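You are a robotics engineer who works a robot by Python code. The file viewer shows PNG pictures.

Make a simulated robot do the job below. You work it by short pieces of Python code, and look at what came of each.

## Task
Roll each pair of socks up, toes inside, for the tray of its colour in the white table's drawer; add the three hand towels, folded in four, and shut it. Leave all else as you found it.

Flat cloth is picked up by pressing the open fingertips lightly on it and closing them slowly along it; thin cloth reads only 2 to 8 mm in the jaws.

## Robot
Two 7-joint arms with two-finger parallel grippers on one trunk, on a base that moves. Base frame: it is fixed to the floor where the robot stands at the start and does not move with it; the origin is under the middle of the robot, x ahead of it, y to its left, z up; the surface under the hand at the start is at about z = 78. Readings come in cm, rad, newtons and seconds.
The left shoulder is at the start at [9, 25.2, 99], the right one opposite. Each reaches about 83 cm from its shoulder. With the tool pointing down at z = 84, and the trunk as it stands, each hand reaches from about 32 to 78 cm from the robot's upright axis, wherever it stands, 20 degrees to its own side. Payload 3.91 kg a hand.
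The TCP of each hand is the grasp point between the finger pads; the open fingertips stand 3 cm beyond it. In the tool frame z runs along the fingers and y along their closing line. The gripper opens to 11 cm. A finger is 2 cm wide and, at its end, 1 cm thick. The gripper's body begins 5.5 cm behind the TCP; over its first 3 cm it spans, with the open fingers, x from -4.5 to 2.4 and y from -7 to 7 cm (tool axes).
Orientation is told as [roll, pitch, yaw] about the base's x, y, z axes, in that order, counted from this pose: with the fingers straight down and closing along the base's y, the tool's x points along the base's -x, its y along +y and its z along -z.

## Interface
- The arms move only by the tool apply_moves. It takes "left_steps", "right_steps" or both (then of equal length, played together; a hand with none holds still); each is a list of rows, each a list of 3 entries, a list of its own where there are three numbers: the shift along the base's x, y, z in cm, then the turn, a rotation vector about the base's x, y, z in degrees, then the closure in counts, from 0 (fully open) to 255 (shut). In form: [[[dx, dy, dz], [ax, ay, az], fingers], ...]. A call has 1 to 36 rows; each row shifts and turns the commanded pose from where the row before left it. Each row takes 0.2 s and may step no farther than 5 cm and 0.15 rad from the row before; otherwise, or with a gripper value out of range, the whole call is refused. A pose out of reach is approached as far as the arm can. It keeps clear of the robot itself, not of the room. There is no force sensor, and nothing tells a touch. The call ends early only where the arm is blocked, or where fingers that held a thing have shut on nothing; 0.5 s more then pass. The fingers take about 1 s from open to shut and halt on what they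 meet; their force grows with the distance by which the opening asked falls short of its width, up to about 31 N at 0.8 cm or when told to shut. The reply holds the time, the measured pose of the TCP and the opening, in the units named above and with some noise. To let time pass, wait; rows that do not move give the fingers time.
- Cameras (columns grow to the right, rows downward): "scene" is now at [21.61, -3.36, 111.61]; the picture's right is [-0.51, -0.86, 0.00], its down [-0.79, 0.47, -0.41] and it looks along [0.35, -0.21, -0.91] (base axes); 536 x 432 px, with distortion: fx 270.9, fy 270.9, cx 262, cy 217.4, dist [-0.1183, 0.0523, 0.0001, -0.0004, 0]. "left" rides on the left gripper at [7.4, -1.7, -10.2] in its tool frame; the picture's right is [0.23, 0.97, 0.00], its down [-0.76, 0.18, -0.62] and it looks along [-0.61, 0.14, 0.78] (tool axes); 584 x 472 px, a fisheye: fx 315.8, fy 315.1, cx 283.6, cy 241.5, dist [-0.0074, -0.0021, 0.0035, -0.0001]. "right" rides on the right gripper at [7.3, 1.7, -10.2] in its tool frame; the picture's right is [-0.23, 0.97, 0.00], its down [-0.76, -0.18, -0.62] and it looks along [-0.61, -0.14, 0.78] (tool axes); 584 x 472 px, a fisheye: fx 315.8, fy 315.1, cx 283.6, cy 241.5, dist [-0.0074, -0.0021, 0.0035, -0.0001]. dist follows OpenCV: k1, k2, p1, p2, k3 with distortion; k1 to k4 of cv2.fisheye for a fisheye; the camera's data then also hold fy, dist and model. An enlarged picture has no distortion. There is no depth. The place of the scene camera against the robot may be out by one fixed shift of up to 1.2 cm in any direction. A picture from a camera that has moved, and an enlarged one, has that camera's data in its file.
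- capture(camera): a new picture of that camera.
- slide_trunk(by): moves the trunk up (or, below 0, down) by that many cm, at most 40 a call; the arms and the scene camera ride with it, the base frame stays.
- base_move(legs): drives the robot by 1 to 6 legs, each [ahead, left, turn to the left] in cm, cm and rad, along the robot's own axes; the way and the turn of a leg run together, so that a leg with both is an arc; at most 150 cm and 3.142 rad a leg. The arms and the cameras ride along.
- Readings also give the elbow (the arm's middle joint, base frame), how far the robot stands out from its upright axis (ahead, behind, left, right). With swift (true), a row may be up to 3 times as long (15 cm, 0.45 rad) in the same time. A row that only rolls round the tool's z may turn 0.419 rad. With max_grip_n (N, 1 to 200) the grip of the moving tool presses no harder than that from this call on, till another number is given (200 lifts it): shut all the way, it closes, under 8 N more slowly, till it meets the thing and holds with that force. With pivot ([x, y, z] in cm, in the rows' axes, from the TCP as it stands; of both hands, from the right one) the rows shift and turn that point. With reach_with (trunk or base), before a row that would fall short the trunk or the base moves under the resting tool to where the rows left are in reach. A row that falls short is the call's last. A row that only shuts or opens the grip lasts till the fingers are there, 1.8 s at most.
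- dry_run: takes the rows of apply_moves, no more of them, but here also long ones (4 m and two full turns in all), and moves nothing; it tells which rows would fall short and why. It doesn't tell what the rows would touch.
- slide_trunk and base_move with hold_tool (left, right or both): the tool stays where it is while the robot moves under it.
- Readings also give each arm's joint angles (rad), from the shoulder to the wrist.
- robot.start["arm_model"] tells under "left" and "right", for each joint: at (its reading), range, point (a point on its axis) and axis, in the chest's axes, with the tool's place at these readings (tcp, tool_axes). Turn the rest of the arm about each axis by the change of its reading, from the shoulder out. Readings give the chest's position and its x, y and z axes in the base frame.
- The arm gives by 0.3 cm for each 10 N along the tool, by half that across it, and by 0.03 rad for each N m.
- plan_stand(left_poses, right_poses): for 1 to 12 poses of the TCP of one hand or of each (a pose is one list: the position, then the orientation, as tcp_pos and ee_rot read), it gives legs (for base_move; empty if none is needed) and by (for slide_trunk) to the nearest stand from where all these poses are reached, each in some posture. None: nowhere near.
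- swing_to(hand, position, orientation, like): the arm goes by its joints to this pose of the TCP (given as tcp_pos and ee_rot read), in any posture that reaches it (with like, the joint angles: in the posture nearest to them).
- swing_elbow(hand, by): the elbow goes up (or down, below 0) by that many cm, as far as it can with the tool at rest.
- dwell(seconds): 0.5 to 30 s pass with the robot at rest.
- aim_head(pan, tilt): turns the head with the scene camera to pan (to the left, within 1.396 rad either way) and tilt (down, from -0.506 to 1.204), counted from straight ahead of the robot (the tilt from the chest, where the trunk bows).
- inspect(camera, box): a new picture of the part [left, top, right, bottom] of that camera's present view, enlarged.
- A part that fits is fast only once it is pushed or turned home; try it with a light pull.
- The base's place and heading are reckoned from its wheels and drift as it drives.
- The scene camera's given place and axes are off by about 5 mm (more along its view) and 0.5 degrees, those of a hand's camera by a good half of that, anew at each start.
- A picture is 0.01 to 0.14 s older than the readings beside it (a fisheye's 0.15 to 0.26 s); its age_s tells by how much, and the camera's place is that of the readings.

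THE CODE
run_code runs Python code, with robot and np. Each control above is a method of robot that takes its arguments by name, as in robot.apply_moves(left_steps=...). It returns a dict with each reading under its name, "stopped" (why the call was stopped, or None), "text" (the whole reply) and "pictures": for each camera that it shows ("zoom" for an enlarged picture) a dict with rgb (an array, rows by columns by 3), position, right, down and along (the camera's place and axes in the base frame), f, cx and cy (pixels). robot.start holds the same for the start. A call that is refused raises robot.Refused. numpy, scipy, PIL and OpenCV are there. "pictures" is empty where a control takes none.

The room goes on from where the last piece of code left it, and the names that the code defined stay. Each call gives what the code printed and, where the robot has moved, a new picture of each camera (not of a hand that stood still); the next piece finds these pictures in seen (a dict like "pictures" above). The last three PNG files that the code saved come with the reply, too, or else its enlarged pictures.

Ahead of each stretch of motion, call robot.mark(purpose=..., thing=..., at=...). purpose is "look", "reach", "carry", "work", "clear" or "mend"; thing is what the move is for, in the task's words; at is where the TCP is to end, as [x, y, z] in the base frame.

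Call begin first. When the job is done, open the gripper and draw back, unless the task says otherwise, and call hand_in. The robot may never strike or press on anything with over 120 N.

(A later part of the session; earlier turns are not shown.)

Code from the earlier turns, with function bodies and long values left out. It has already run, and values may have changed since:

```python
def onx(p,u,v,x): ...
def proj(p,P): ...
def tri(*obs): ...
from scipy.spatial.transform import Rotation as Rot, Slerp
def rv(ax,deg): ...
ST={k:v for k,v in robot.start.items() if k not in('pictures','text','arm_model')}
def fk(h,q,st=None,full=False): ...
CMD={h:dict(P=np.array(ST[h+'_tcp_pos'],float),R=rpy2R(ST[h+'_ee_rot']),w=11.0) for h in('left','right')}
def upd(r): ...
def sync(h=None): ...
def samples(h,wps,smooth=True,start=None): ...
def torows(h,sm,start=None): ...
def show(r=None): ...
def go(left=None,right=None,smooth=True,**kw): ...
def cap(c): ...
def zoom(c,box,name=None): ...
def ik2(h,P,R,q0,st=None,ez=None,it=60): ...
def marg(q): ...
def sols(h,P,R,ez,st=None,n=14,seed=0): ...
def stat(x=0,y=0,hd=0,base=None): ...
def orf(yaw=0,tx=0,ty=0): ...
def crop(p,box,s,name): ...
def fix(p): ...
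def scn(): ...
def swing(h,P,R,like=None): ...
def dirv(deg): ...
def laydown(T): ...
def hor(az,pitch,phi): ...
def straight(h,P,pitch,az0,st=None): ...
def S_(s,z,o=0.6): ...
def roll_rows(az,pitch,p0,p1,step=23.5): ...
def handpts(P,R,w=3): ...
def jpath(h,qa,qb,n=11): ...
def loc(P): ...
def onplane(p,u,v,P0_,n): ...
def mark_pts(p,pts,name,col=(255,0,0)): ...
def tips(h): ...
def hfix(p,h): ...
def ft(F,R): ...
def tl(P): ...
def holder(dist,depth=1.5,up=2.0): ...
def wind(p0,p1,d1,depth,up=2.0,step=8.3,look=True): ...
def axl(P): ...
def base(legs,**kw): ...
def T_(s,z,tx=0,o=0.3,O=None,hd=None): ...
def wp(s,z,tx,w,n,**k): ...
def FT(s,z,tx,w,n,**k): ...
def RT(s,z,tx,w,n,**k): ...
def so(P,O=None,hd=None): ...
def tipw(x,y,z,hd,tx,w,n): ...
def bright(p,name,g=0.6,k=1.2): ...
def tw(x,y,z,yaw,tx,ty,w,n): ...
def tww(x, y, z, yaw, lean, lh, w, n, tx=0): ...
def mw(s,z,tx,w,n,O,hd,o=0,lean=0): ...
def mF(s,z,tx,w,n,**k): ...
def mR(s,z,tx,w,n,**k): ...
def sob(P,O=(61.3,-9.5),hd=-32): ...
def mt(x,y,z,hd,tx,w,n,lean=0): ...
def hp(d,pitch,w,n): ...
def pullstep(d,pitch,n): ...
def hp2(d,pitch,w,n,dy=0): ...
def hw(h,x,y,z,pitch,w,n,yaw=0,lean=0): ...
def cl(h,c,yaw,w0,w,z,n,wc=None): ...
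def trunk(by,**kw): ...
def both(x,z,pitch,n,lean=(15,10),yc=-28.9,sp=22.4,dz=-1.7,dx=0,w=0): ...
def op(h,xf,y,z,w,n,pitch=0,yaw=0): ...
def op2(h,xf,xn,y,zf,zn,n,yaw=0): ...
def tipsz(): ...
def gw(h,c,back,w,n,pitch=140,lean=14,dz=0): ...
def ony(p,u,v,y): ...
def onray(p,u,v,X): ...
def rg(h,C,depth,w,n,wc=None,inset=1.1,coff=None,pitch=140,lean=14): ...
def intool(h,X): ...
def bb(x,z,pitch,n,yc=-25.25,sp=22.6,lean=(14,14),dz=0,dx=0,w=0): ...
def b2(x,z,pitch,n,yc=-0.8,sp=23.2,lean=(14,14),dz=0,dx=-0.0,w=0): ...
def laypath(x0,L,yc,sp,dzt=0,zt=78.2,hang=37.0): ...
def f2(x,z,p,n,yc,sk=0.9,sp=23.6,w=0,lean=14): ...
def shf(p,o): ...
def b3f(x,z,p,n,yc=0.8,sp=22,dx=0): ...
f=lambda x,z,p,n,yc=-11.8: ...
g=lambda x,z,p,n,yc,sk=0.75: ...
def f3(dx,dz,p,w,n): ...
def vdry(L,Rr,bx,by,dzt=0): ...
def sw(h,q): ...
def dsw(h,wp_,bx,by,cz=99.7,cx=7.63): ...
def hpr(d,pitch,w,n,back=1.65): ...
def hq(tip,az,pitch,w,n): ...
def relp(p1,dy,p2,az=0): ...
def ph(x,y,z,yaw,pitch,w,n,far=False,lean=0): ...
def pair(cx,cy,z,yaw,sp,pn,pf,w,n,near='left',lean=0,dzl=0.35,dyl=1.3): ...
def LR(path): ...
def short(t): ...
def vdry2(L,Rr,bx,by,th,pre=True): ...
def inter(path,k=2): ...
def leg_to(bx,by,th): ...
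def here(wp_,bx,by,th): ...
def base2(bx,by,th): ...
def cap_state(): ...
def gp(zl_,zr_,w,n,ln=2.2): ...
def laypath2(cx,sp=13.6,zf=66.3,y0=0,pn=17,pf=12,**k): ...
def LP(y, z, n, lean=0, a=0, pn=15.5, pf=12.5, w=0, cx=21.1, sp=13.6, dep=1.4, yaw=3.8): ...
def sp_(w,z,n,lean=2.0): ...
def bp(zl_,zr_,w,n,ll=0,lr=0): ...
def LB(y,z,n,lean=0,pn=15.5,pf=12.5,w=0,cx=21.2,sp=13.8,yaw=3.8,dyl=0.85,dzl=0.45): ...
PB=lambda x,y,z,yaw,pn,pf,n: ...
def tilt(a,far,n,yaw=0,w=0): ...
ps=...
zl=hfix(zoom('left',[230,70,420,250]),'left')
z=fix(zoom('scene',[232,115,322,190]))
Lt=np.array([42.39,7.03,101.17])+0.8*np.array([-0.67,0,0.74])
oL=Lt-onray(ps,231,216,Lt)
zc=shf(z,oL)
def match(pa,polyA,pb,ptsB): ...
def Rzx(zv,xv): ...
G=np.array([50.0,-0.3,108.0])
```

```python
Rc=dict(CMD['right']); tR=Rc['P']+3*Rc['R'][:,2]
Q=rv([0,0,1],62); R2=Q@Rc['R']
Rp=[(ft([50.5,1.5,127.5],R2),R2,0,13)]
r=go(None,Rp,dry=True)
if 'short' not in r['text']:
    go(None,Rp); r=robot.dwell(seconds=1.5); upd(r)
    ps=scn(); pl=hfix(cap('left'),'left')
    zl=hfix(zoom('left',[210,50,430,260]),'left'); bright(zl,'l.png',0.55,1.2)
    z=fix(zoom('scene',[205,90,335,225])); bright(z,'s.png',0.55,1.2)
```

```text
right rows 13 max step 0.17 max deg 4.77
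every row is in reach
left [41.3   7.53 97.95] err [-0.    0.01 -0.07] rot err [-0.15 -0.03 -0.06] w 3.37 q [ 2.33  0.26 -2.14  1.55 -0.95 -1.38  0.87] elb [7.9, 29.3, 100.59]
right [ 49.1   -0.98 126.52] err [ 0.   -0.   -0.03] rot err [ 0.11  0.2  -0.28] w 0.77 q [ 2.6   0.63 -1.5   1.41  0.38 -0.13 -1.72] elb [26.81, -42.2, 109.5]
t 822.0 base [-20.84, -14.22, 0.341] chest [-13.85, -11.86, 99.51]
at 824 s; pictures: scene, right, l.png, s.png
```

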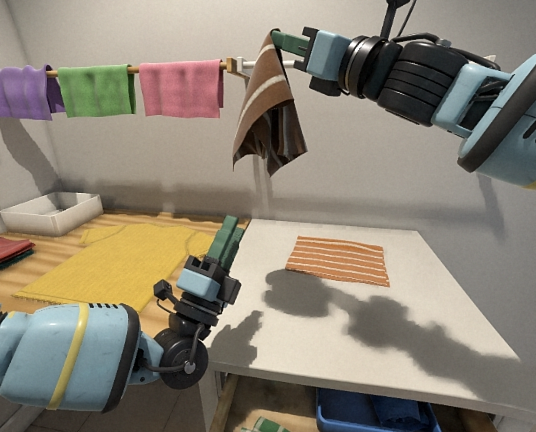

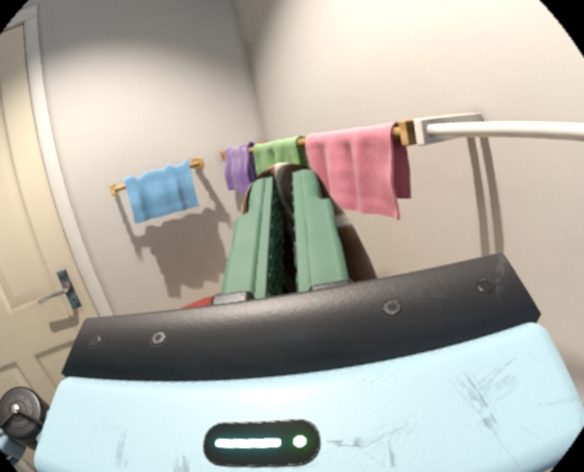

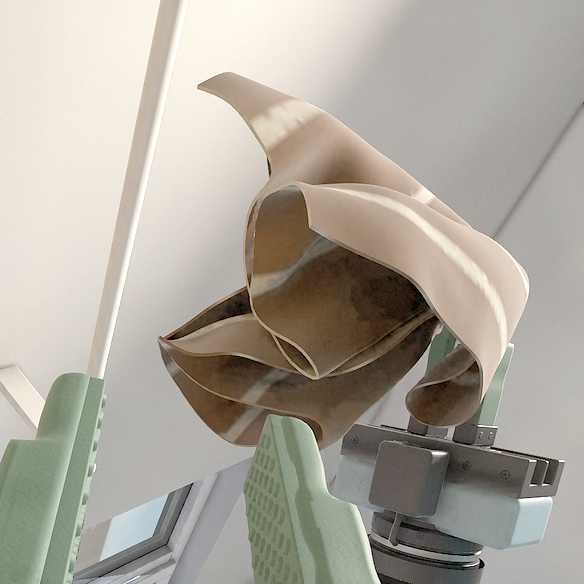

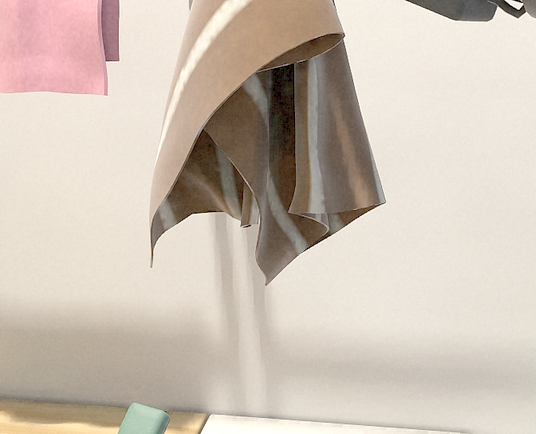

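```python
zc=shf(z,oL)
print(proj(zc,[47.5,8.0,107.6]).round(0),proj(zl,[47.5,8.0,107.6]).round(0))
for a_ in [(309,228),(197,87)]:
    for b_ in [(152,267),(151,215),(266,285)]:
        print(a_,b_,tri((zl,*a_),(zc,*b_)))
print('hem'); match(zl,[(309,228),(355,252),(405,277),(440,318),(475,355),(483,385)],zc,[(152,250),(153,215),(172,185),(205,128),(240,85)])
print('side'); match(zl,[(309,228),(307,200),(298,185),(275,188),(258,205),(247,250)],zc,[(153,245),(160,235),(190,215)]);
```

```text
[[159. 265.]] [[299. 255.]]
(309, 228) (152, 267) (array([ 47.58,   8.63, 107.54]), [0.19, 0.19])
(309, 228) (151, 215) (array([ 48.71,   8.34, 109.77]), [0.52, 0.52])
(309, 228) (266, 285) (array([ 48.95,   5.22, 107.89]), [3.13, 3.13])
(197, 87) (152, 267) (array([ 52.24,  10.46, 106.42]), [0.32, 0.32])
(197, 87) (151, 215) (array([ 54.11,  10.36, 108.79]), [0.48, 0.48])
(197, 87) (266, 285) (array([ 54.12,   6.87, 106.6 ]), [3.62, 3.62])
hem
(152, 250) [315. 231.] [ 47.8   8.5 108.3] [0.0, 0.0]
(153, 215) [382. 266.] [ 46.4   7.8 110.5] [0.01, 0.01]
(172, 185) [374. 261.] [ 47.5   7.1 111.8] [0.0, 0.0]
(205, 128) [365. 257.] [ 49.3   5.9 114.5] [0.0, 0.0]
(240, 85) [334. 241.] [ 52.2   4.7 116.5] [0.0, 0.0]
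side
(153, 245) [308. 219.] [ 48.3   8.6 108.5] [0.0, 0.0]
(160, 235) [309. 222.] [ 48.6   8.3 109. ] [0.0, 0.0]
(190, 215) [258. 207.] [ 51.2   7.4 109.7] [0.0, 0.0]
at 824 s; pictures: none, as the robot has not moved
```

```python
G=np.array([48.5,7.9,110.0]); RA=Rzx([0.55,-0.2,0.81],[0.84,0.1,-0.52])
print(np.degrees(Rot.from_matrix(CMD['left']['R'].T@RA).as_rotvec()).round(0))
Lp=[(ft(G-8*RA[:,2],RA),RA,3.0,12),(ft(G-4.2*RA[:,2],RA),RA,3.0,3)]
r=go(Lp+[(ft(G,RA),RA,3.0,4)],None,dry=True)
if 'short' not in r['text']:
    robot.mark(purpose='mend',thing='brown hand towel',at=[float(v) for v in ft(G,RA)])
    go(Lp,None); tipsz()
    zl2=hfix(zoom('left',[190,50,400,260]),'left'); bright(zl2,'l.png',0.55,1.2)
    z2=fix(zoom('scene',[195,110,305,225])); bright(z2,'s.png',0.55,1.2)
    print(proj(zl2,[47.58,8.63,107.54]).round(0))
```

```text
[-10. -11. -81.]
left rows 19 max step 1.47 max deg 6.85
every row is in reach
left [ 44.51   9.34 104.18] err [-0.03 -0.    0.02] rot err [-0.13  0.25  0.09] w 3.08 q [ 2.24  0.23 -1.93  1.24 -1.24 -1.29  2.46] elb [8.71, 28.09, 98.1]
right [ 49.06  -0.96 126.54] err [-0.04  0.02 -0.01] rot err [ 0.09  0.17 -0.28] w 0.77 q [ 2.61  0.63 -1.5   1.41  0.39 -0.13 -1.72] elb [26.81, -42.2, 109.5]
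t 827.0 base [-20.84, -14.22, 0.341] chest [-13.85, -11.85, 99.44]
left [ 46.21  10.25 106.95] [ 46.14   7.25 106.26]
right [ 50.81   1.32 127.49] [ 50.14   1.7  127.49]
[[261. 381.]]
at 827 s; pictures: scene, left, l.png, s.png
```

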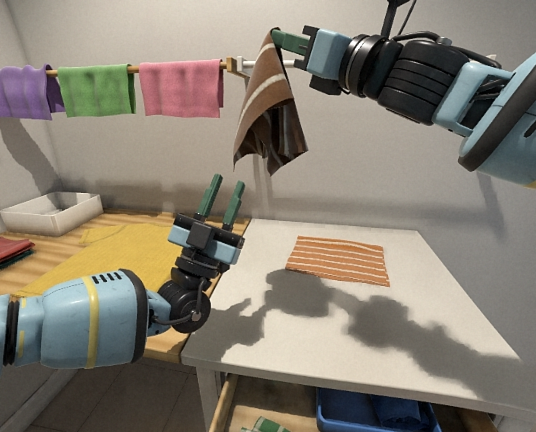

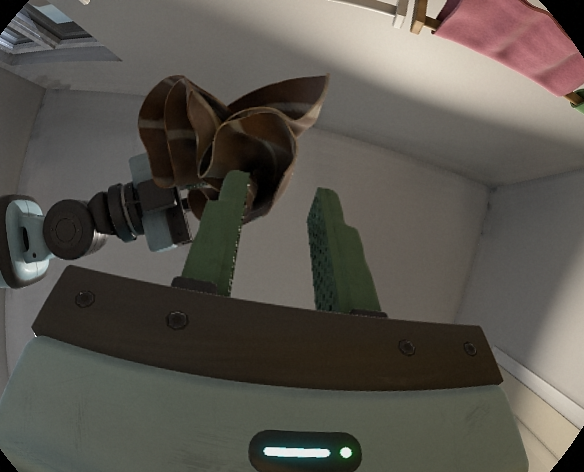

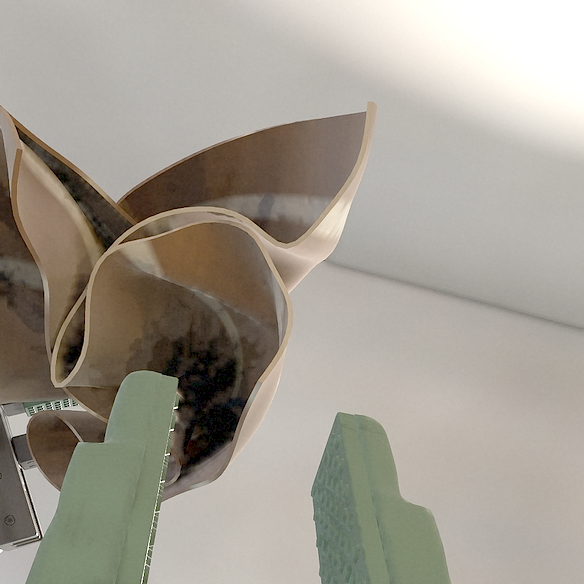

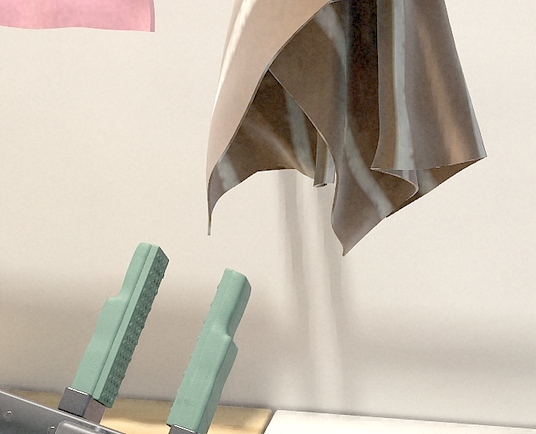

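```python
G=np.array([48.6,8.05,110.0])
go([(ft(G,RA),RA,3.0,5)],None,quiet=True); tipsz()
zl3=hfix(zoom('left',[190,90,400,300]),'left'); bright(zl3,'l.png',0.55,1.2)
z3=fix(zoom('scene',[195,110,305,225])); bright(z3,'s.png',0.55,1.2)
```

```text
left [ 48.67   9.55 110.31] [ 48.6    6.55 109.62]
right [ 50.83   1.32 127.44] [ 50.16   1.7  127.45]
at 829 s; pictures: scene, left, l.png, s.png
```

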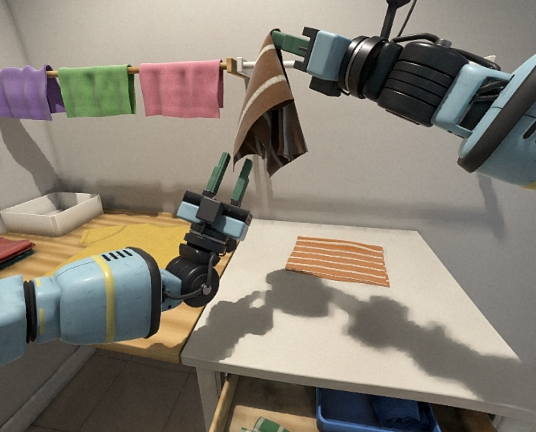

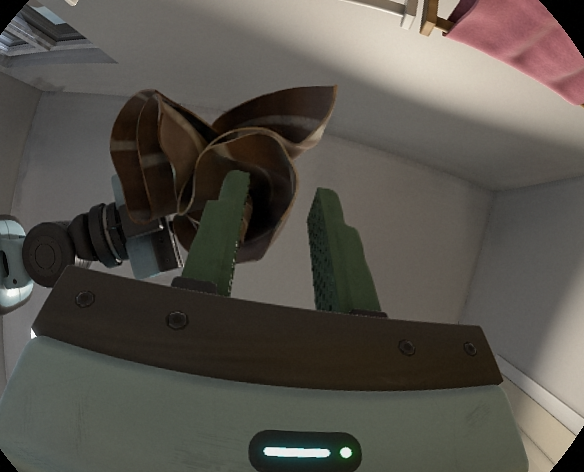

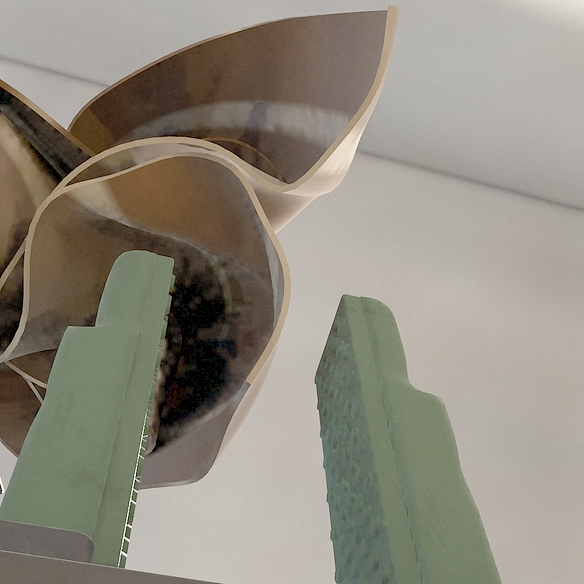

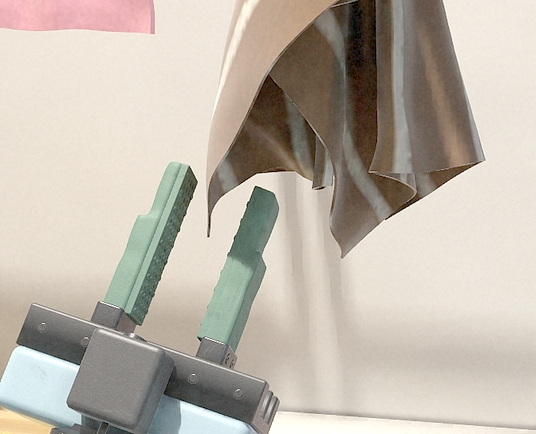

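```python
X,e=tri((zl,309,228),(zl3,248,383)); print(X.round(2),e,intool('left',X),proj(zl2,X).round(0),proj(shf(z3,oL),X).round(0))
X2,e=tri((zl,197,87),(zl3,396,8),(zl2,372,103)); print('P2',X2.round(2),e,proj(shf(z3,oL),X2).round(0))
print('side edge');o=match(zl,[(309,228),(307,200),(298,185),(275,188),(258,205),(247,250)],zl3,[(270,345),(285,295),(275,240)]); print([intool('left',x) for x in o])
print('hem');o=match(zl,[(309,228),(355,252),(405,277),(440,318),(475,355)],zl3,[(232,425),(215,465),(195,483)]); print([intool('left',x) for x in o])
```

```text
[ 47.57   8.63 107.75] [0.12, 0.12] [ 0.38  0.04 -2.49] [[262. 383.]] [[203. 230.]]
P2 [ 54.62   9.66 109.06] [0.16, 0.11, 0.05] [[230. 174.]]
side edge
(270, 345) [308. 218.] [ 48.2   8.7 108.4] [0.01, 0.01]
(285, 295) [306. 198.] [ 49.2   8.7 109.4] [0.0, 0.0]
(275, 240) [303. 193.] [ 50.5   8.1 110.8] [0.0, 0.0]
[array([ 0.58,  0.25, -1.6 ]), array([ 0.9 ,  0.49, -0.26]), array([1.07, 0.3 , 1.68])]
hem
(232, 425) [359. 254.] [ 46.7   8.2 109.4] [0.0, 0.0]
(215, 465) [399. 274.] [ 45.7   7.9 110.4] [0.0, 0.0]
(195, 483) [418. 292.] [ 45.1   7.5 111.1] [0.0, 0.0]
[array([-1.3 , -0.02, -1.62]), array([-2.71, -0.09, -1.22]), array([-3.59, -0.37, -0.89])]
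at 829 s; pictures: none, as the robot has not moved
```

```python
G2=G-0.3*RA[:,0]
go([(ft(G2,RA),RA,0,6),(None,None,0,2)],None,smooth=False,quiet=True); print('left grip',ST['left_gripper_width'])
zl=hfix(zoom('left',[210,110,380,280]),'left'); bright(zl,'l.png',0.55,1.2)
Rc=dict(CMD['right'])
RE=hw('left',0,0,0,84,0,1,0,14)[1]
S=Slerp([0,1],Rot.from_matrix([RA,RE]))
Lp=[(ft([46.5,12.5,115],S(0.3).as_matrix()),S(0.3).as_matrix(),0,6),hw('left',46,13,127.5,84,0,12,0,14)]
Rp=[(Rc['P']+np.array([0,-1,-3]),Rc['R'],0,6),(Rc['P']+np.array([-0.5,-1.5,-13.5]),Rc['R'],0,12)]
r=go(Lp,Rp,dry=True)
```

```text
left grip 0.2
left rows 18 max step 1.5 max deg 5.18
right rows 18 max step 1.11 max deg 0.0
every row is in reach
at 831 s; pictures: scene, left, l.png
```

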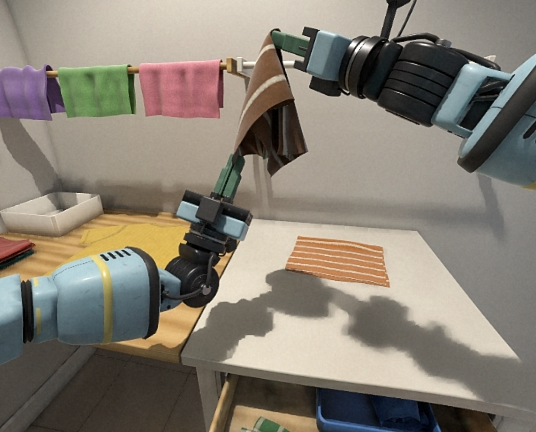

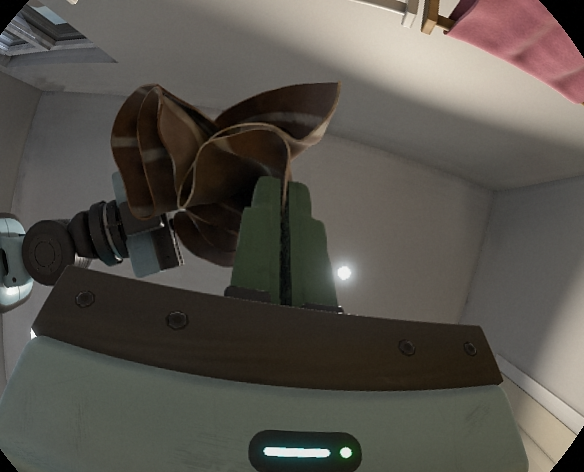

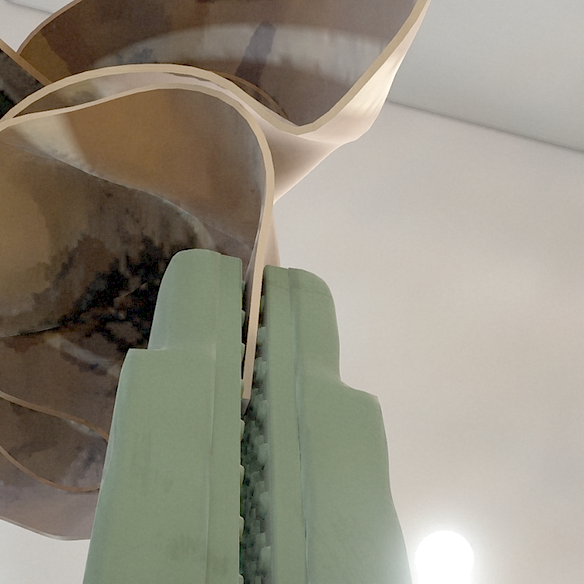

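```python
Pr=Rp[-1][0]; Rr=Rc['R']
Rq=hw('right',0,0,0,92,0,1,25,10)[1]
Rp2=Rp+[(Pr+np.array([0,0,-1]),Rr,3.6,3),(Pr-7*Rr[:,2]+np.array([0,0,-2]),Rr,3.6,5)]
go(Lp,Rp2); r=robot.dwell(seconds=2.5); upd(r); tipsz()
ps=scn(); pr=hfix(cap('right'),'right'); pl=hfix(cap('left'),'left')
z=fix(zoom('scene',[120,10,380,330])); bright(z,'s.png',0.6,1.15)
```

```text
left [ 43.08  13.71 127.78] err [-0.03 -0.02 -0.02] rot err [-0.08 -0.15  0.05] w 0.2 q [ 2.95  0.4  -1.79  1.23  1.59 -0.47 -0.97] elb [-1.7, 30.19, 119.1]
right [ 45.3   -8.27 108.77] err [-0.03 -0.02 -0.06] rot err [-0.26  0.14  0.08] w 3.6 q [ 1.9   0.91 -1.02  1.91 -0.01 -0.21 -1.72] elb [25.09, -50.91, 92.82]
t 837.0 base [-20.84, -14.22, 0.341] chest [-13.85, -11.84, 99.42]
left [ 46.03  12.89 127.56] [ 46.01  12.89 127.36]
right [ 48.28  -6.63 109.74] [ 45.14  -4.86 109.74]
at 840 s; pictures: scene, right, left, s.png
```

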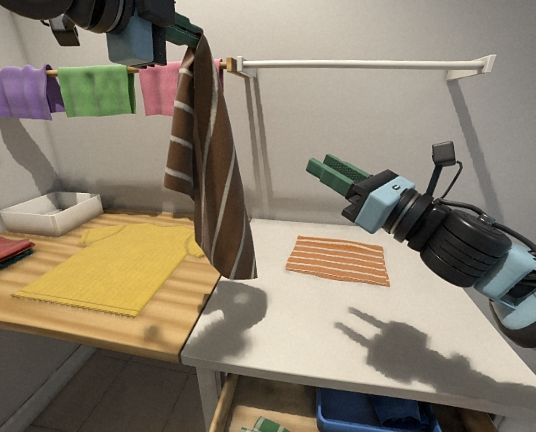

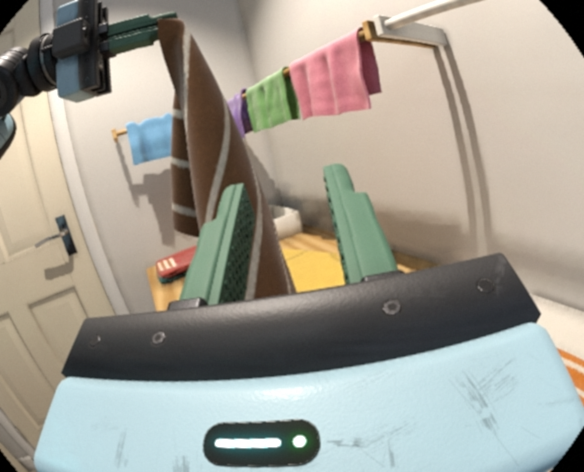

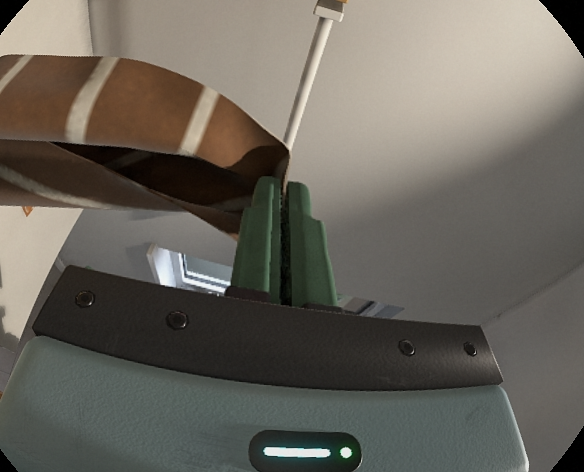

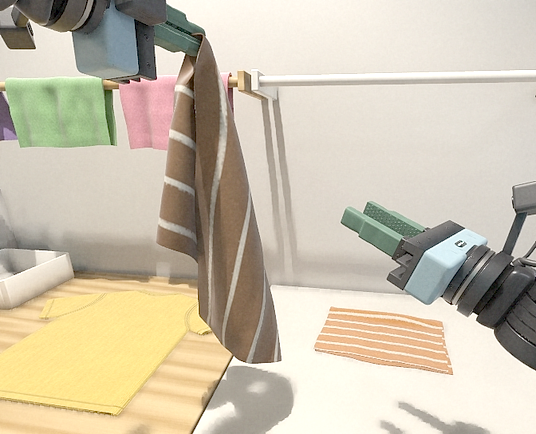

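```python
z=fix(zoom('scene',[135,15,285,215])); bright(z,'s.png',0.55,1.2)
zr=hfix(zoom('right',[110,0,310,270]),'right'); bright(zr,'r.png',0.6,1.15)
zl=hfix(zoom('left',[0,30,330,280]),'left'); bright(zl,'l.png',0.55,1.2)
```

```text
at 843 s; pictures: s.png, r.png, l.png
```

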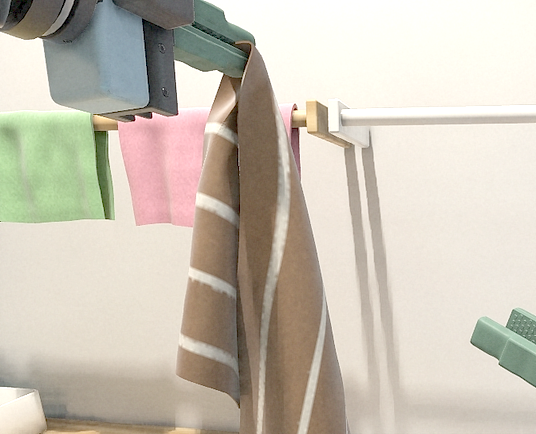

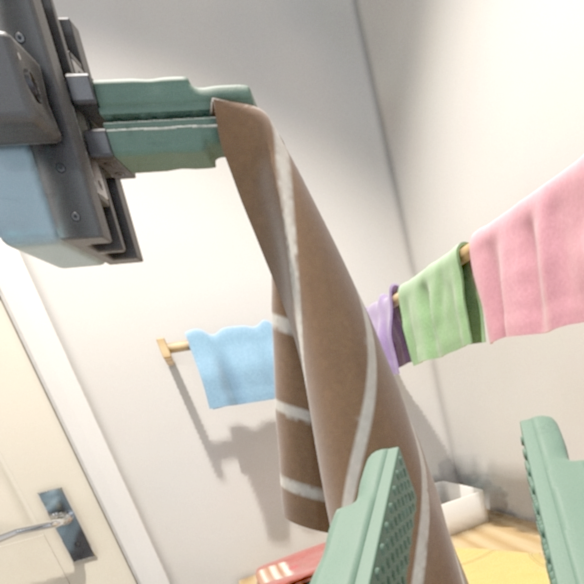

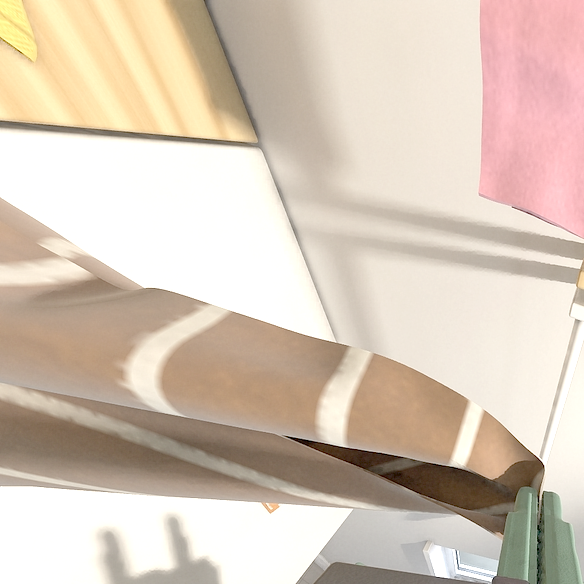

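```python
RS=Rzx([0.55,-0.8,-0.25],[0,0,1])
print(np.degrees(Rot.from_matrix(CMD['left']['R'].T@RS).as_rotvec()).round(0))
RW=Rzx([0.6,0.8,0.0],[0,0,1])
for tip in ([43,5,126],[41,5,126],[40,3,125.5]):
    Lp=[(ft(tip,RS),RS,0,16)]; Rp=[(ft([44,-14,105],RW),RW,3.4,16)]
    r=go(Lp,Rp,dry=True)
    if 'short' not in r['text']: break
else: raise SystemExit
go(Lp,Rp); r=robot.dwell(seconds=2.5); upd(r); tipsz()
ps=scn(); z=fix(zoom('scene',[170,10,370,330])); bright(z,'s.png',0.6,1.15)
```

```text
[-26. -40.  94.]
left rows 16 max step 0.42 max deg 6.58
right rows 16 max step 0.6 max deg 1.24
left hand would fall short: row 12, 13, 14, 15, 16 (row 12: joint 7 at its end (1 is at the shoulder); short by 0.3 cm and 0.087 rad; another posture of the arm reaches the last pose; with reach_with the robot looks for a place from which the rows are in reach)
left rows 16 max step 0.46 max deg 6.58
right rows 16 max step 0.6 max deg 1.24
left hand would fall short: row 13, 14, 15, 16 (row 13: joint 7 at its end (1 is at the shoulder); short by 0.5 cm and 0.122 rad; another posture of the arm reaches the last pose; with reach_with the robot looks for a place from which the rows are in reach)
left rows 16 max step 0.61 max deg 6.58
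right rows 16 max step 0.6 max deg 1.24
left hand would fall short: row 13, 14, 15, 16 (row 13: joint 7 at its end (1 is at the shoulder); short by 0.6 cm and 0.105 rad; another posture of the arm reaches the last pose; with reach_with the robot looks for a place from which the rows are in reach)
Traceback (most recent call last):
  File "code329", line 8, in <module>
    else: raise SystemExit
          ^^^^^^^^^^^^^^^^
SystemExit
at 843 s; pictures: scene
```

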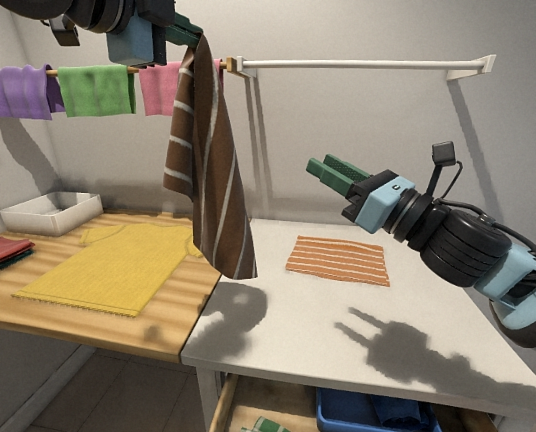

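```python
def RL(az,down,roll):
    return hor(az,down,roll)
best=None
for az,dn,ro,tip in [(-50,25,10,[41,5,125]),(-45,30,20,[41,5,124]),(-40,30,25,[41,6,124]),(-35,25,25,[42,7,125]),(-30,20,20,[42,8,125]),(-45,15,35,[42,6,125]),(-20,25,15,[42,9,125])]:
    RS=RL(az,dn,ro); print(az,dn,ro,short(robot.dry_run(left_steps=torows('left',samples('left',[(ft(tip,RS),RS,0,14)])))['text']))
```

```text
-50 25 10 left : row 13, 14 (row 13: joint 7 at its end (1 is at the shoulder); short by 0.6 cm and 0.122 rad
-45 30 20 OK
-40 30 25 OK
-35 25 25 OK
-30 20 20 OK
-45 15 35 OK
-20 25 15 OK
at 843 s; pictures: scene
```

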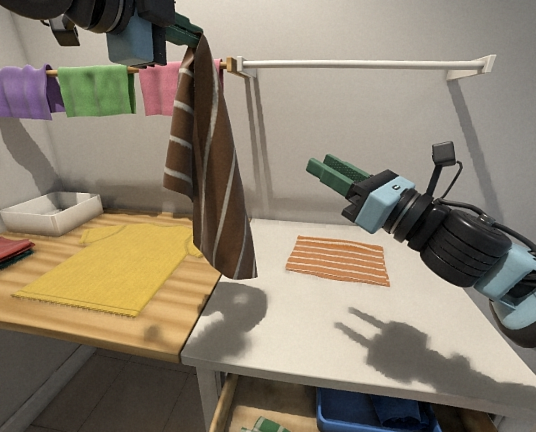

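```python
RS=hor(12,5,175)
RW=Rzx([0.85,0.5,-0.1],[0,0,-1])
Lp=[(ft([44,5,128],RS),RS,0,22)]
RM=hor(40,3,-90)
Rp=[(ft([42,-9,103],RM),RM,3.4,12),(ft([37,-5,96],RW),RW,3.4,12)]
print(np.degrees(Rot.from_matrix(CMD['left']['R'].T@RS).as_rotvec()).round(0))
r=go(Lp,Rp,dry=True)
if 'short' not in r['text']:
    robot.mark(purpose='mend',thing='brown hand towel',at=[float(v) for v in Rp[-1][0]])
    go(Lp,Rp); r=robot.dwell(seconds=2); upd(r); tipsz()
    ps=scn(); z=fix(zoom('scene',[170,10,370,330])); bright(z,'s.png',0.6,1.15)
```

```text
[-20.  20. -84.]
left rows 24 max step 0.44 max deg 4.05
right rows 24 max step 0.99 max deg 7.6
every row is in reach
STOPPED stopped in row 18 (right hand): the arm was blocked; the commanded pose is now the measured one
t: 847.5
left_tcp_pos: [41.69, 6.73, 127.99]
left_ee_rot: [1.513, -1.115, -1.421]
left_gripper_width: 0.2
left_joint angles: [2.653, 0.192, -1.232, 1.358, 0.641, -1.159, 0.581]
left_elbow: [5.8, 25.8, 113.52]
right_tcp_pos: [37.79, -10.34, 100.98]
right_ee_rot: [-1.536, -0.578, 2.177]
right_gripper_width: 3.29
right_joint angles: [1.396, 0.534, -0.487, 2.372, 0.209, -1.279, -0.339]
right_elbow: [22.3, -42.4, 78.78]
left joints allow a turn about the tool's z of: [3.84, -2.967]
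right joints allow a turn about the tool's z of: [1.92, -4.014]
trunk travel left (down, up): [-24.2, 27.2]
robot x, y, heading: [-20.84, -14.22, 0.341]
stands out: [69.0, 32.0, 36.0, 48.0]
chest position: [-13.85, -11.81, 99.51]
chest axes: [[0.7552, 0.271, -0.5969], [-0.3378, 0.9412, 0.0], [0.5618, 0.2017, 0.8023]]
head pan, tilt: [-0.099, 0.401]
stopped in row 18 (right hand): the arm was blocked; the commanded pose is now the measured one
left [ 41.69   6.73 127.99] err [ 0.61  2.35 -0.27] rot err [21.35 -0.24 -7.5 ] w 0.2 q [ 2.65  0.19 -1.23  1.36  0.64 -1.16  0.58] elb [5.8, 25.8, 113.52]
right [ 37.79 -10.34 100.98] err [ 3.36 -3.83  4.68] rot err [-45.5  -34.22   8.61] w 3.29 q [ 1.4   0.53 -0.49  2.37  0.21 -1.28 -0.34] elb [22.3, -42.4, 78.78]
t 847.5 base [-20.84, -14.22, 0.341] chest [-13.85, -11.81, 99.51]
Traceback (most recent call last):
  File "code331", line 10, in <module>
    go(Lp,Rp); r=robot.dwell(seconds=2); upd(r); tipsz()
    ~~^^^^^^^
  File "code8", line 56, in go
    return play(samples('left',left,smooth) if left else None,samples('right',right,smooth) if right else None,**kw)
  File "code8", line 51, in play
    print('STOPPED',r['stopped']);print(r['text']);show();sync();raise RuntimeError('stopped')
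                                                                 ^^^^^^^^^^^^^^^^^^^^^^^^^^^^^
RuntimeError: stopped
at 848 s; pictures: scene, right, left
```

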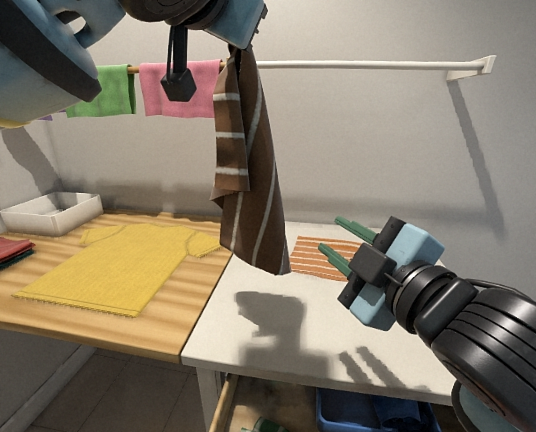

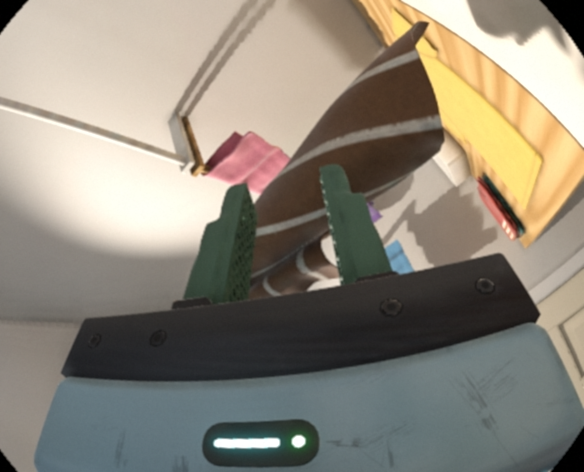

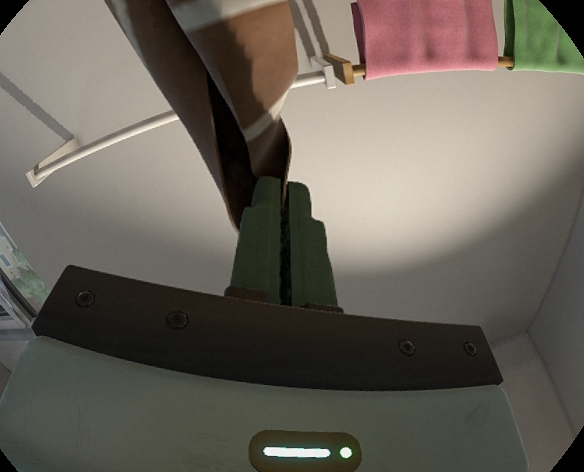

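```python
robot.mark(purpose='mend',thing='right elbow off the drawer',at=[37.8,-10.3,101])
r=robot.swing_elbow(hand='right',by=14); upd(r); print(r['stopped']); sync(); CMD['right']['w']=3.4; show()
ps=scn(); z=fix(zoom('scene',[180,40,330,290])); bright(z,'s.png',0.6,1.15)
z2=fix(zoom('scene',[190,350,536,432])); bright(z2,'d.png',0.6,1.15)
pr=hfix(cap('right'),'right'); pl=hfix(cap('left'),'left')
```

```text
None
left [ 41.7    6.74 127.98] err [0. 0. 0.] rot err [0. 0. 0.] w 0.2 q [ 2.65  0.19 -1.23  1.36  0.64 -1.16  0.58] elb [5.82, 25.8, 113.4]
right [ 37.78 -10.45 100.99] err [0. 0. 0.] rot err [0. 0. 0.] w 3.29 q [ 1.9   0.92 -1.11  2.38  0.18 -1.17  0.26] elb [25.0, -50.9, 92.69]
t 849.5 base [-20.84, -14.22, 0.341] chest [-13.81, -11.83, 99.44]
at 850 s; pictures: scene, s.png, d.png
```

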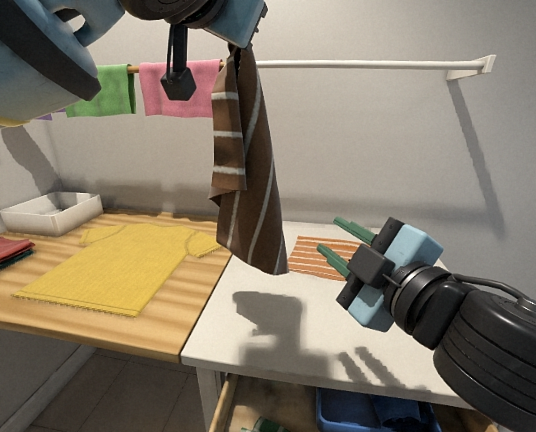

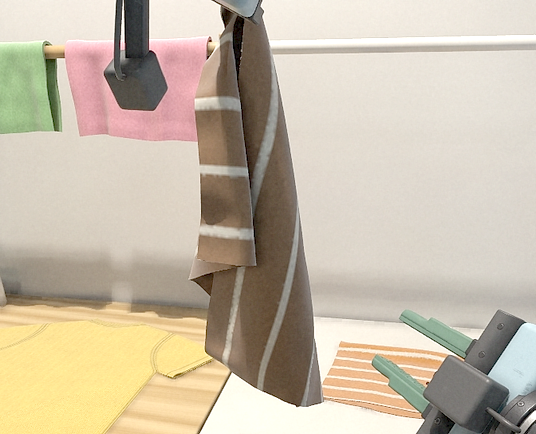

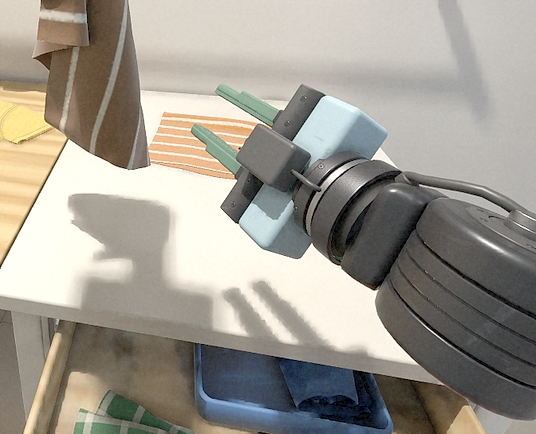

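```python
z=fix(zoom('scene',[195,140,285,230])); bright(z,'s.png',0.55,1.2)
zr=hfix(zoom('right',[230,170,390,320]),'right'); bright(zr,'r.png',0.55,1.2)
zl=hfix(zoom('left',[100,0,330,200]),'left'); bright(zl,'l.png',0.55,1.2)
print(zr['position'],zl['position'],z['position'])
```

```text
[ 32.47 -20.58  95.73] [ 31.29   7.67 120.65] [  5.09  -7.41 118.18]
at 850 s; pictures: s.png, r.png, l.png
```

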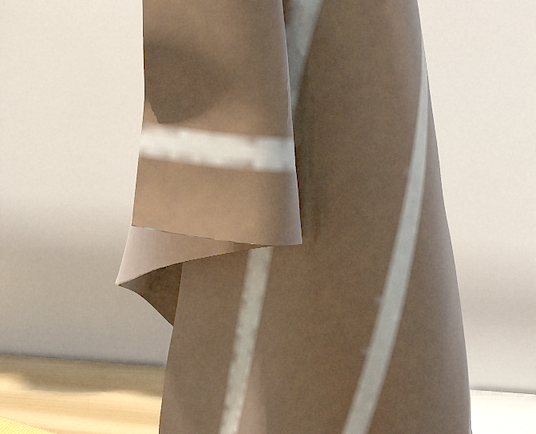

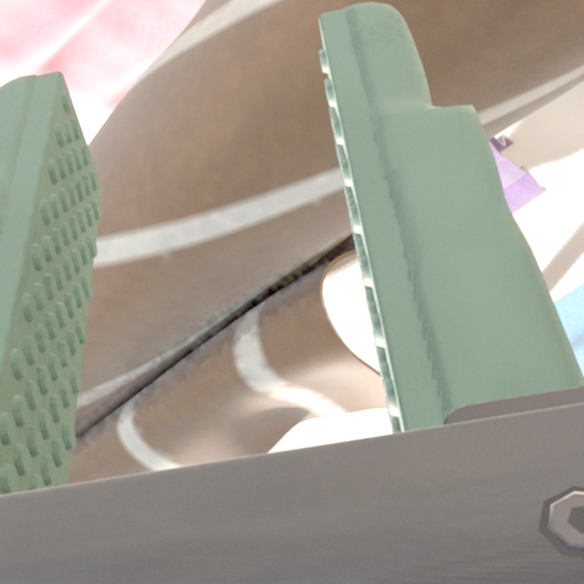

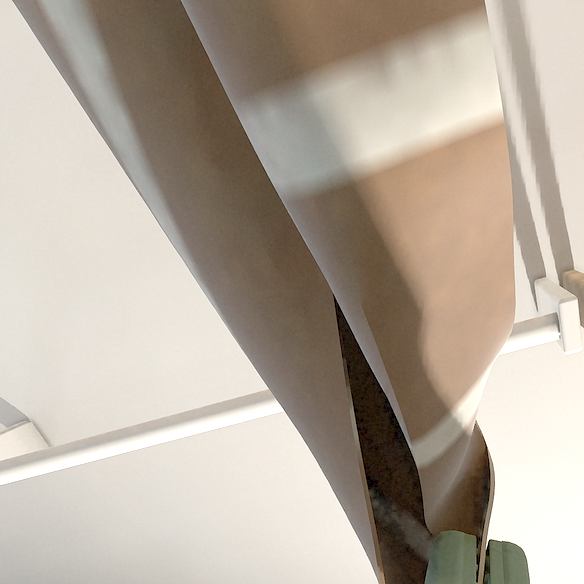

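```python
zb=fix(zoom('scene',[195,40,285,200])); bright(zb,'s.png',0.55,1.2)
print('lower edge'); match(zr,[(380,377),(350,345),(328,312),(322,285),(332,262),(352,250)],z,[(230,237),(260,241),(285,244),(303,243)]);
print([onx(z,133,227,x).round(1) for x in (36,38,40,42,44)])
print(tri((zl,500,62),(zb,200,250)))
```

```text
lower edge
(230, 237) [352. 348.] [ 40.8   6.1 106.7] [0.0, 0.0]
(260, 241) [335. 323.] [ 41.4   5.3 106.4] [0.0, 0.0]
(285, 244) [323. 288.] [ 42.2   4.8 106.1] [0.05, 0.05]
(303, 243) [323. 288.] [ 42.1   4.3 106. ] [0.22, 0.22]
[array([ 36. ,   7. , 108.3]), array([ 38. ,   8. , 107.6]), array([ 40. ,   8.9, 107. ]), array([ 42. ,   9.8, 106.4]), array([ 44. ,  10.8, 105.7])]
(array([ 47.14,  10.65, 116.21]), [1.88, 1.88])
at 850 s; pictures: s.png
```

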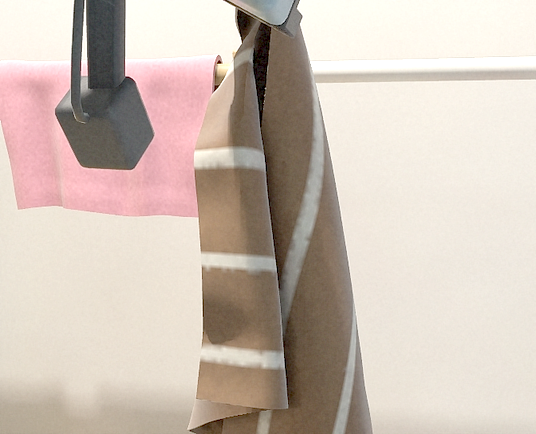

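```python
print(tri((zl,500,62),(zb,195,157)))
RS=hor(32,5,265); S=hor(22,5,210)
RW=Rzx([0.42,0.9,0.05],[0,0,-1])
Lp=[(ft([44,7,128],S),S,0,9),(ft([44,9,128],RS),RS,0,10)]
Rp=[(ft([43,-8,106.5],RW),RW,3.4,14)]
r=go(Lp,Rp,dry=True)
if 'short' not in r['text']:
    robot.mark(purpose='mend',thing='brown hand towel',at=[float(v) for v in Rp[-1][0]])
    go(Lp,Rp); r=robot.dwell(seconds=2); upd(r); tipsz()
    ps=scn(); z=fix(zoom('scene',[175,110,325,240])); bright(z,'s.png',0.55,1.2)
    zr=hfix(zoom('right',[170,60,400,290]),'right'); bright(zr,'r.png',0.6,1.15)
```

```text
(array([ 41.99,   9.13, 119.19]), [0.35, 0.35])
left rows 19 max step 0.28 max deg 6.58
right rows 19 max step 0.48 max deg 4.57
every row is in reach
left [ 41.43   7.3  128.31] err [-0.04 -0.12  0.05] rot err [-0.22 -0.19  0.24] w 0.2 q [ 2.51 -0.17 -0.86  1.08  0.04 -1.62  2.35] elb [10.4, 15.21, 109.89]
right [ 41.75 -10.66 106.33] err [ 0.02  0.06 -0.02] rot err [0.21 0.13 0.34] w 3.29 q [ 1.9   1.04 -0.96  2.03  1.13 -0.35  0.42] elb [23.02, -54.5, 94.1]
t 854.2 base [-20.84, -14.22, 0.341] chest [-13.87, -11.84, 99.58]
left [ 43.95   8.95 127.96] [ 43.97   8.94 128.16]
right [ 41.5   -7.24 106.5 ] [ 44.49  -8.62 106.49]
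at 857 s; pictures: scene, right, left, s.png, r.png
```

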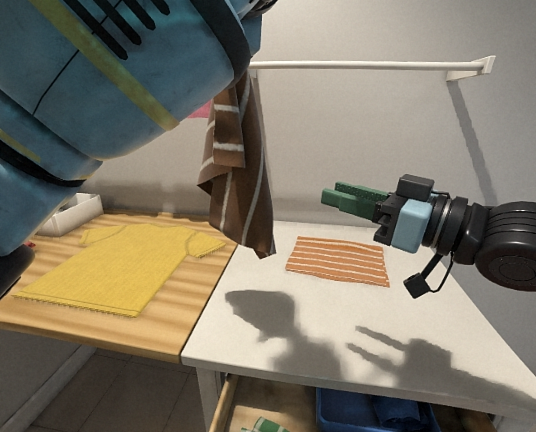

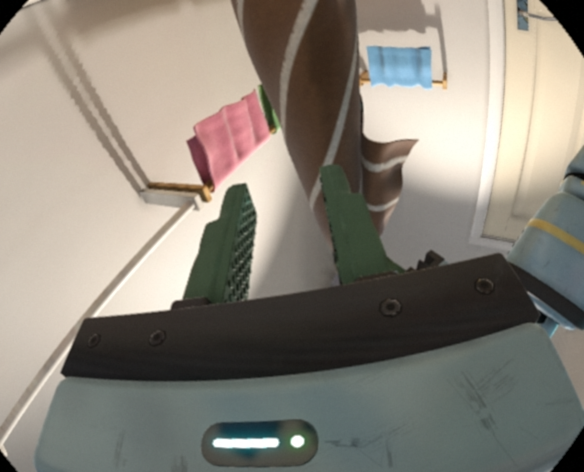

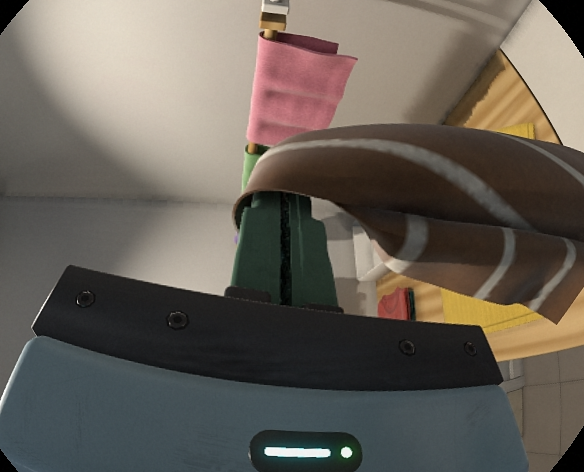

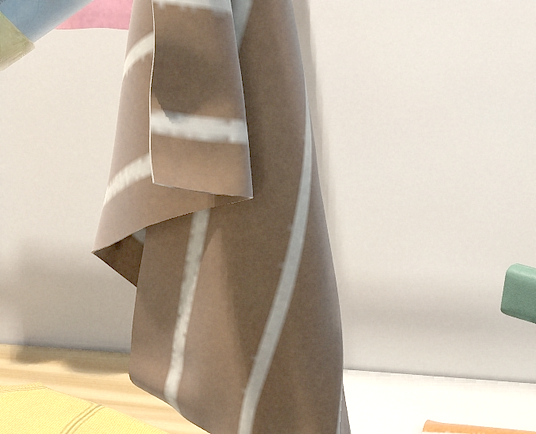

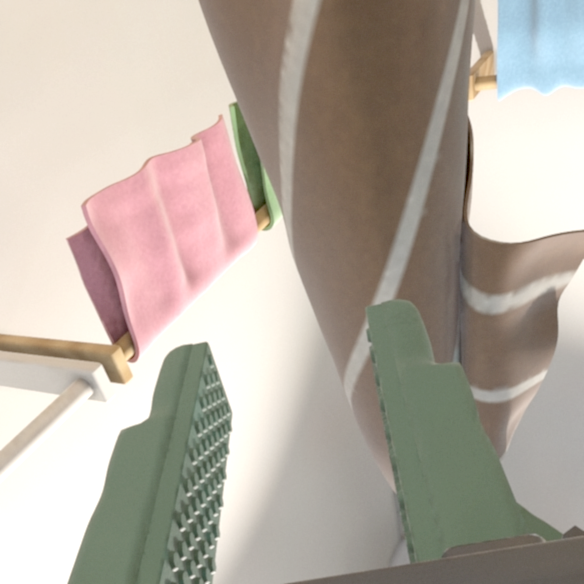

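```python
pr=hfix(cap('right'),'right'); pl=hfix(cap('left'),'left')
zr=hfix(zoom('right',[330,90,450,240]),'right'); bright(zr,'r.png',0.6,1.15)
print(tri((z,152,183),(pr,418,140)),tri((z,152,183),(pl,557,323)),tri((pr,418,140),(pl,557,323)))
print('lower edge'); match(pr,[(418,140),(400,140),(385,143),(370,141),(363,135)],z,[(180,188),(210,193),(240,197)]);
print('hem'); match(pr,[(418,140),(407,155),(402,175),(401,192),(392,215),(383,232)],z,[(151,150),(151,110),(153,50)]);
```

```text
(array([ 37.82,   7.33, 110.93]), [0.13, 0.13]) (array([ 36.86,   6.89, 111.3 ]), [0.08, 0.08]) (array([ 37.3 ,   7.27, 110.78]), [0.47, 0.47])
lower edge
(180, 188) [400. 140.] [ 39.3   6.7 110.6] [0.0, 0.0]
(210, 193) [391. 142.] [ 40.    5.6 110.3] [0.0, 0.0]
(240, 197) [373. 141.] [ 41.4   4.7 109.9] [0.0, 0.0]
hem
(151, 150) [409. 152.] [ 38.7   7.6 112.2] [0.01, 0.01]
(151, 110) [404. 166.] [ 39.1   7.7 113.7] [0.01, 0.01]
(153, 50) [401. 186.] [ 39.5   7.6 116. ] [0.01, 0.01]
at 857 s; pictures: r.png
```

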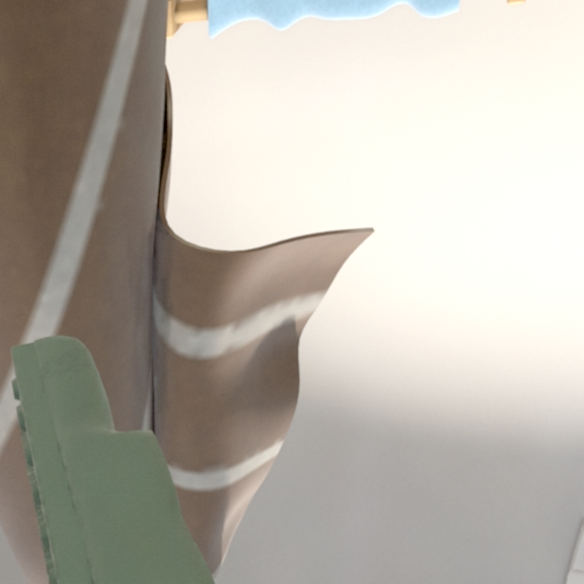

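```python
B0=np.array([37.6,7.3,110.9])
for dsh,az in [((5,-4,-5.5),15),((6,-5,-5.5),18),((7,-6,-5.5),20),((7,-6,-5.5),28)]:
    dsh=np.array(dsh,float); RB=hor(az,-18,180); Gp=B0+dsh+np.array([2.0,-0.5,0.9])
    Lp=[(CMD['left']['P']+dsh,CMD['left']['R'],0,14)]
    Rm=hor((az+65)/2,-10,180)
    Rp=[(ft([39,-8,105],Rm),Rm,3.5,7),(ft(Gp-6*RB[:,2],RB),RB,3.6,8)]
    r=go(Lp+[(None,None,0,6)],Rp+[(ft(Gp,RB),RB,3.6,5)],dry=True)
    if 'short' not in r['text']: print(dsh,az); break
q,e=ik2('right',Rp[-1][0],RB,ST['right_joint angles']); print(q.round(2),e,fk('right',q,full=True)[2][3].round(1))
```

```text
left rows 20 max step 1.01 max deg 0.0
right rows 20 max step 1.79 max deg 3.71
every row is in reach
[ 5.  -4.  -5.5] 15
[ 1.56  0.17 -0.94  2.05 -0.72 -1.39  0.93] 3.239079872654935e-05 [ 23.2 -28.9  79.8]
at 857 s; pictures: scene
```

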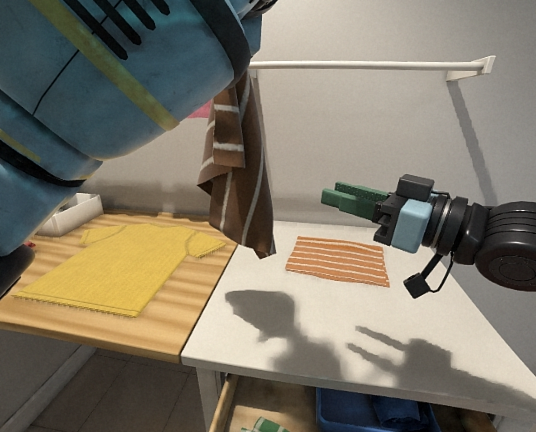

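```python
def elbows(h,wps,q0=None,start=None,st=None,every=4):
    q=np.array(ST[h+'_joint angles'] if q0 is None else q0,float); out=[]
    for p,R,w in samples(h,wps,start=start):
        q,e=ik2(h,p,R,q,st,None,8); out.append(fk(h,q,st,True)[2][3])
    out=np.array(out); k=int(np.argmin(out[:,2])); print(h,'elbow lowest',out[k].round(1),'row',k,'end',out[-1].round(1),'q',q.round(2)); return out
q0=[1.9,0.91,-1.02,1.91,-0.01,-0.21,-1.72]; P0,R0t=fk('right',q0)
RW0=Rzx([0.85,0.5,-0.1],[0,0,-1])
o=elbows('right',[(ft([42,-9,103],RM),RM,3.4,12),(ft([37,-5,96],RW0),RW0,3.4,12)],q0,dict(P=P0,R=R0t,w=3)); print(o[14:18].round(1))
elbows('right',Rp+[(ft(Gp,RB),RB,3.6,5)]);
```

```text
right elbow lowest [ 12.5 -27.6  70.2] row 23 end [ 12.5 -27.6  70.2] q [ 1.12 -0.01 -0.41  2.4  -0.16 -1.41  0.22]
[[ 22.8 -43.6  80.1]
 [ 22.1 -42.1  78.6]
 [ 21.4 -40.5  77.2]
 [ 20.5 -38.8  75.8]]
right elbow lowest [ 24.3 -30.9  80.8] row 13 end [ 25.2 -28.8  83.2] q [ 1.68  0.19 -0.93  1.86 -0.63 -1.29  1.02]
at 857 s; pictures: none, as the robot has not moved
```

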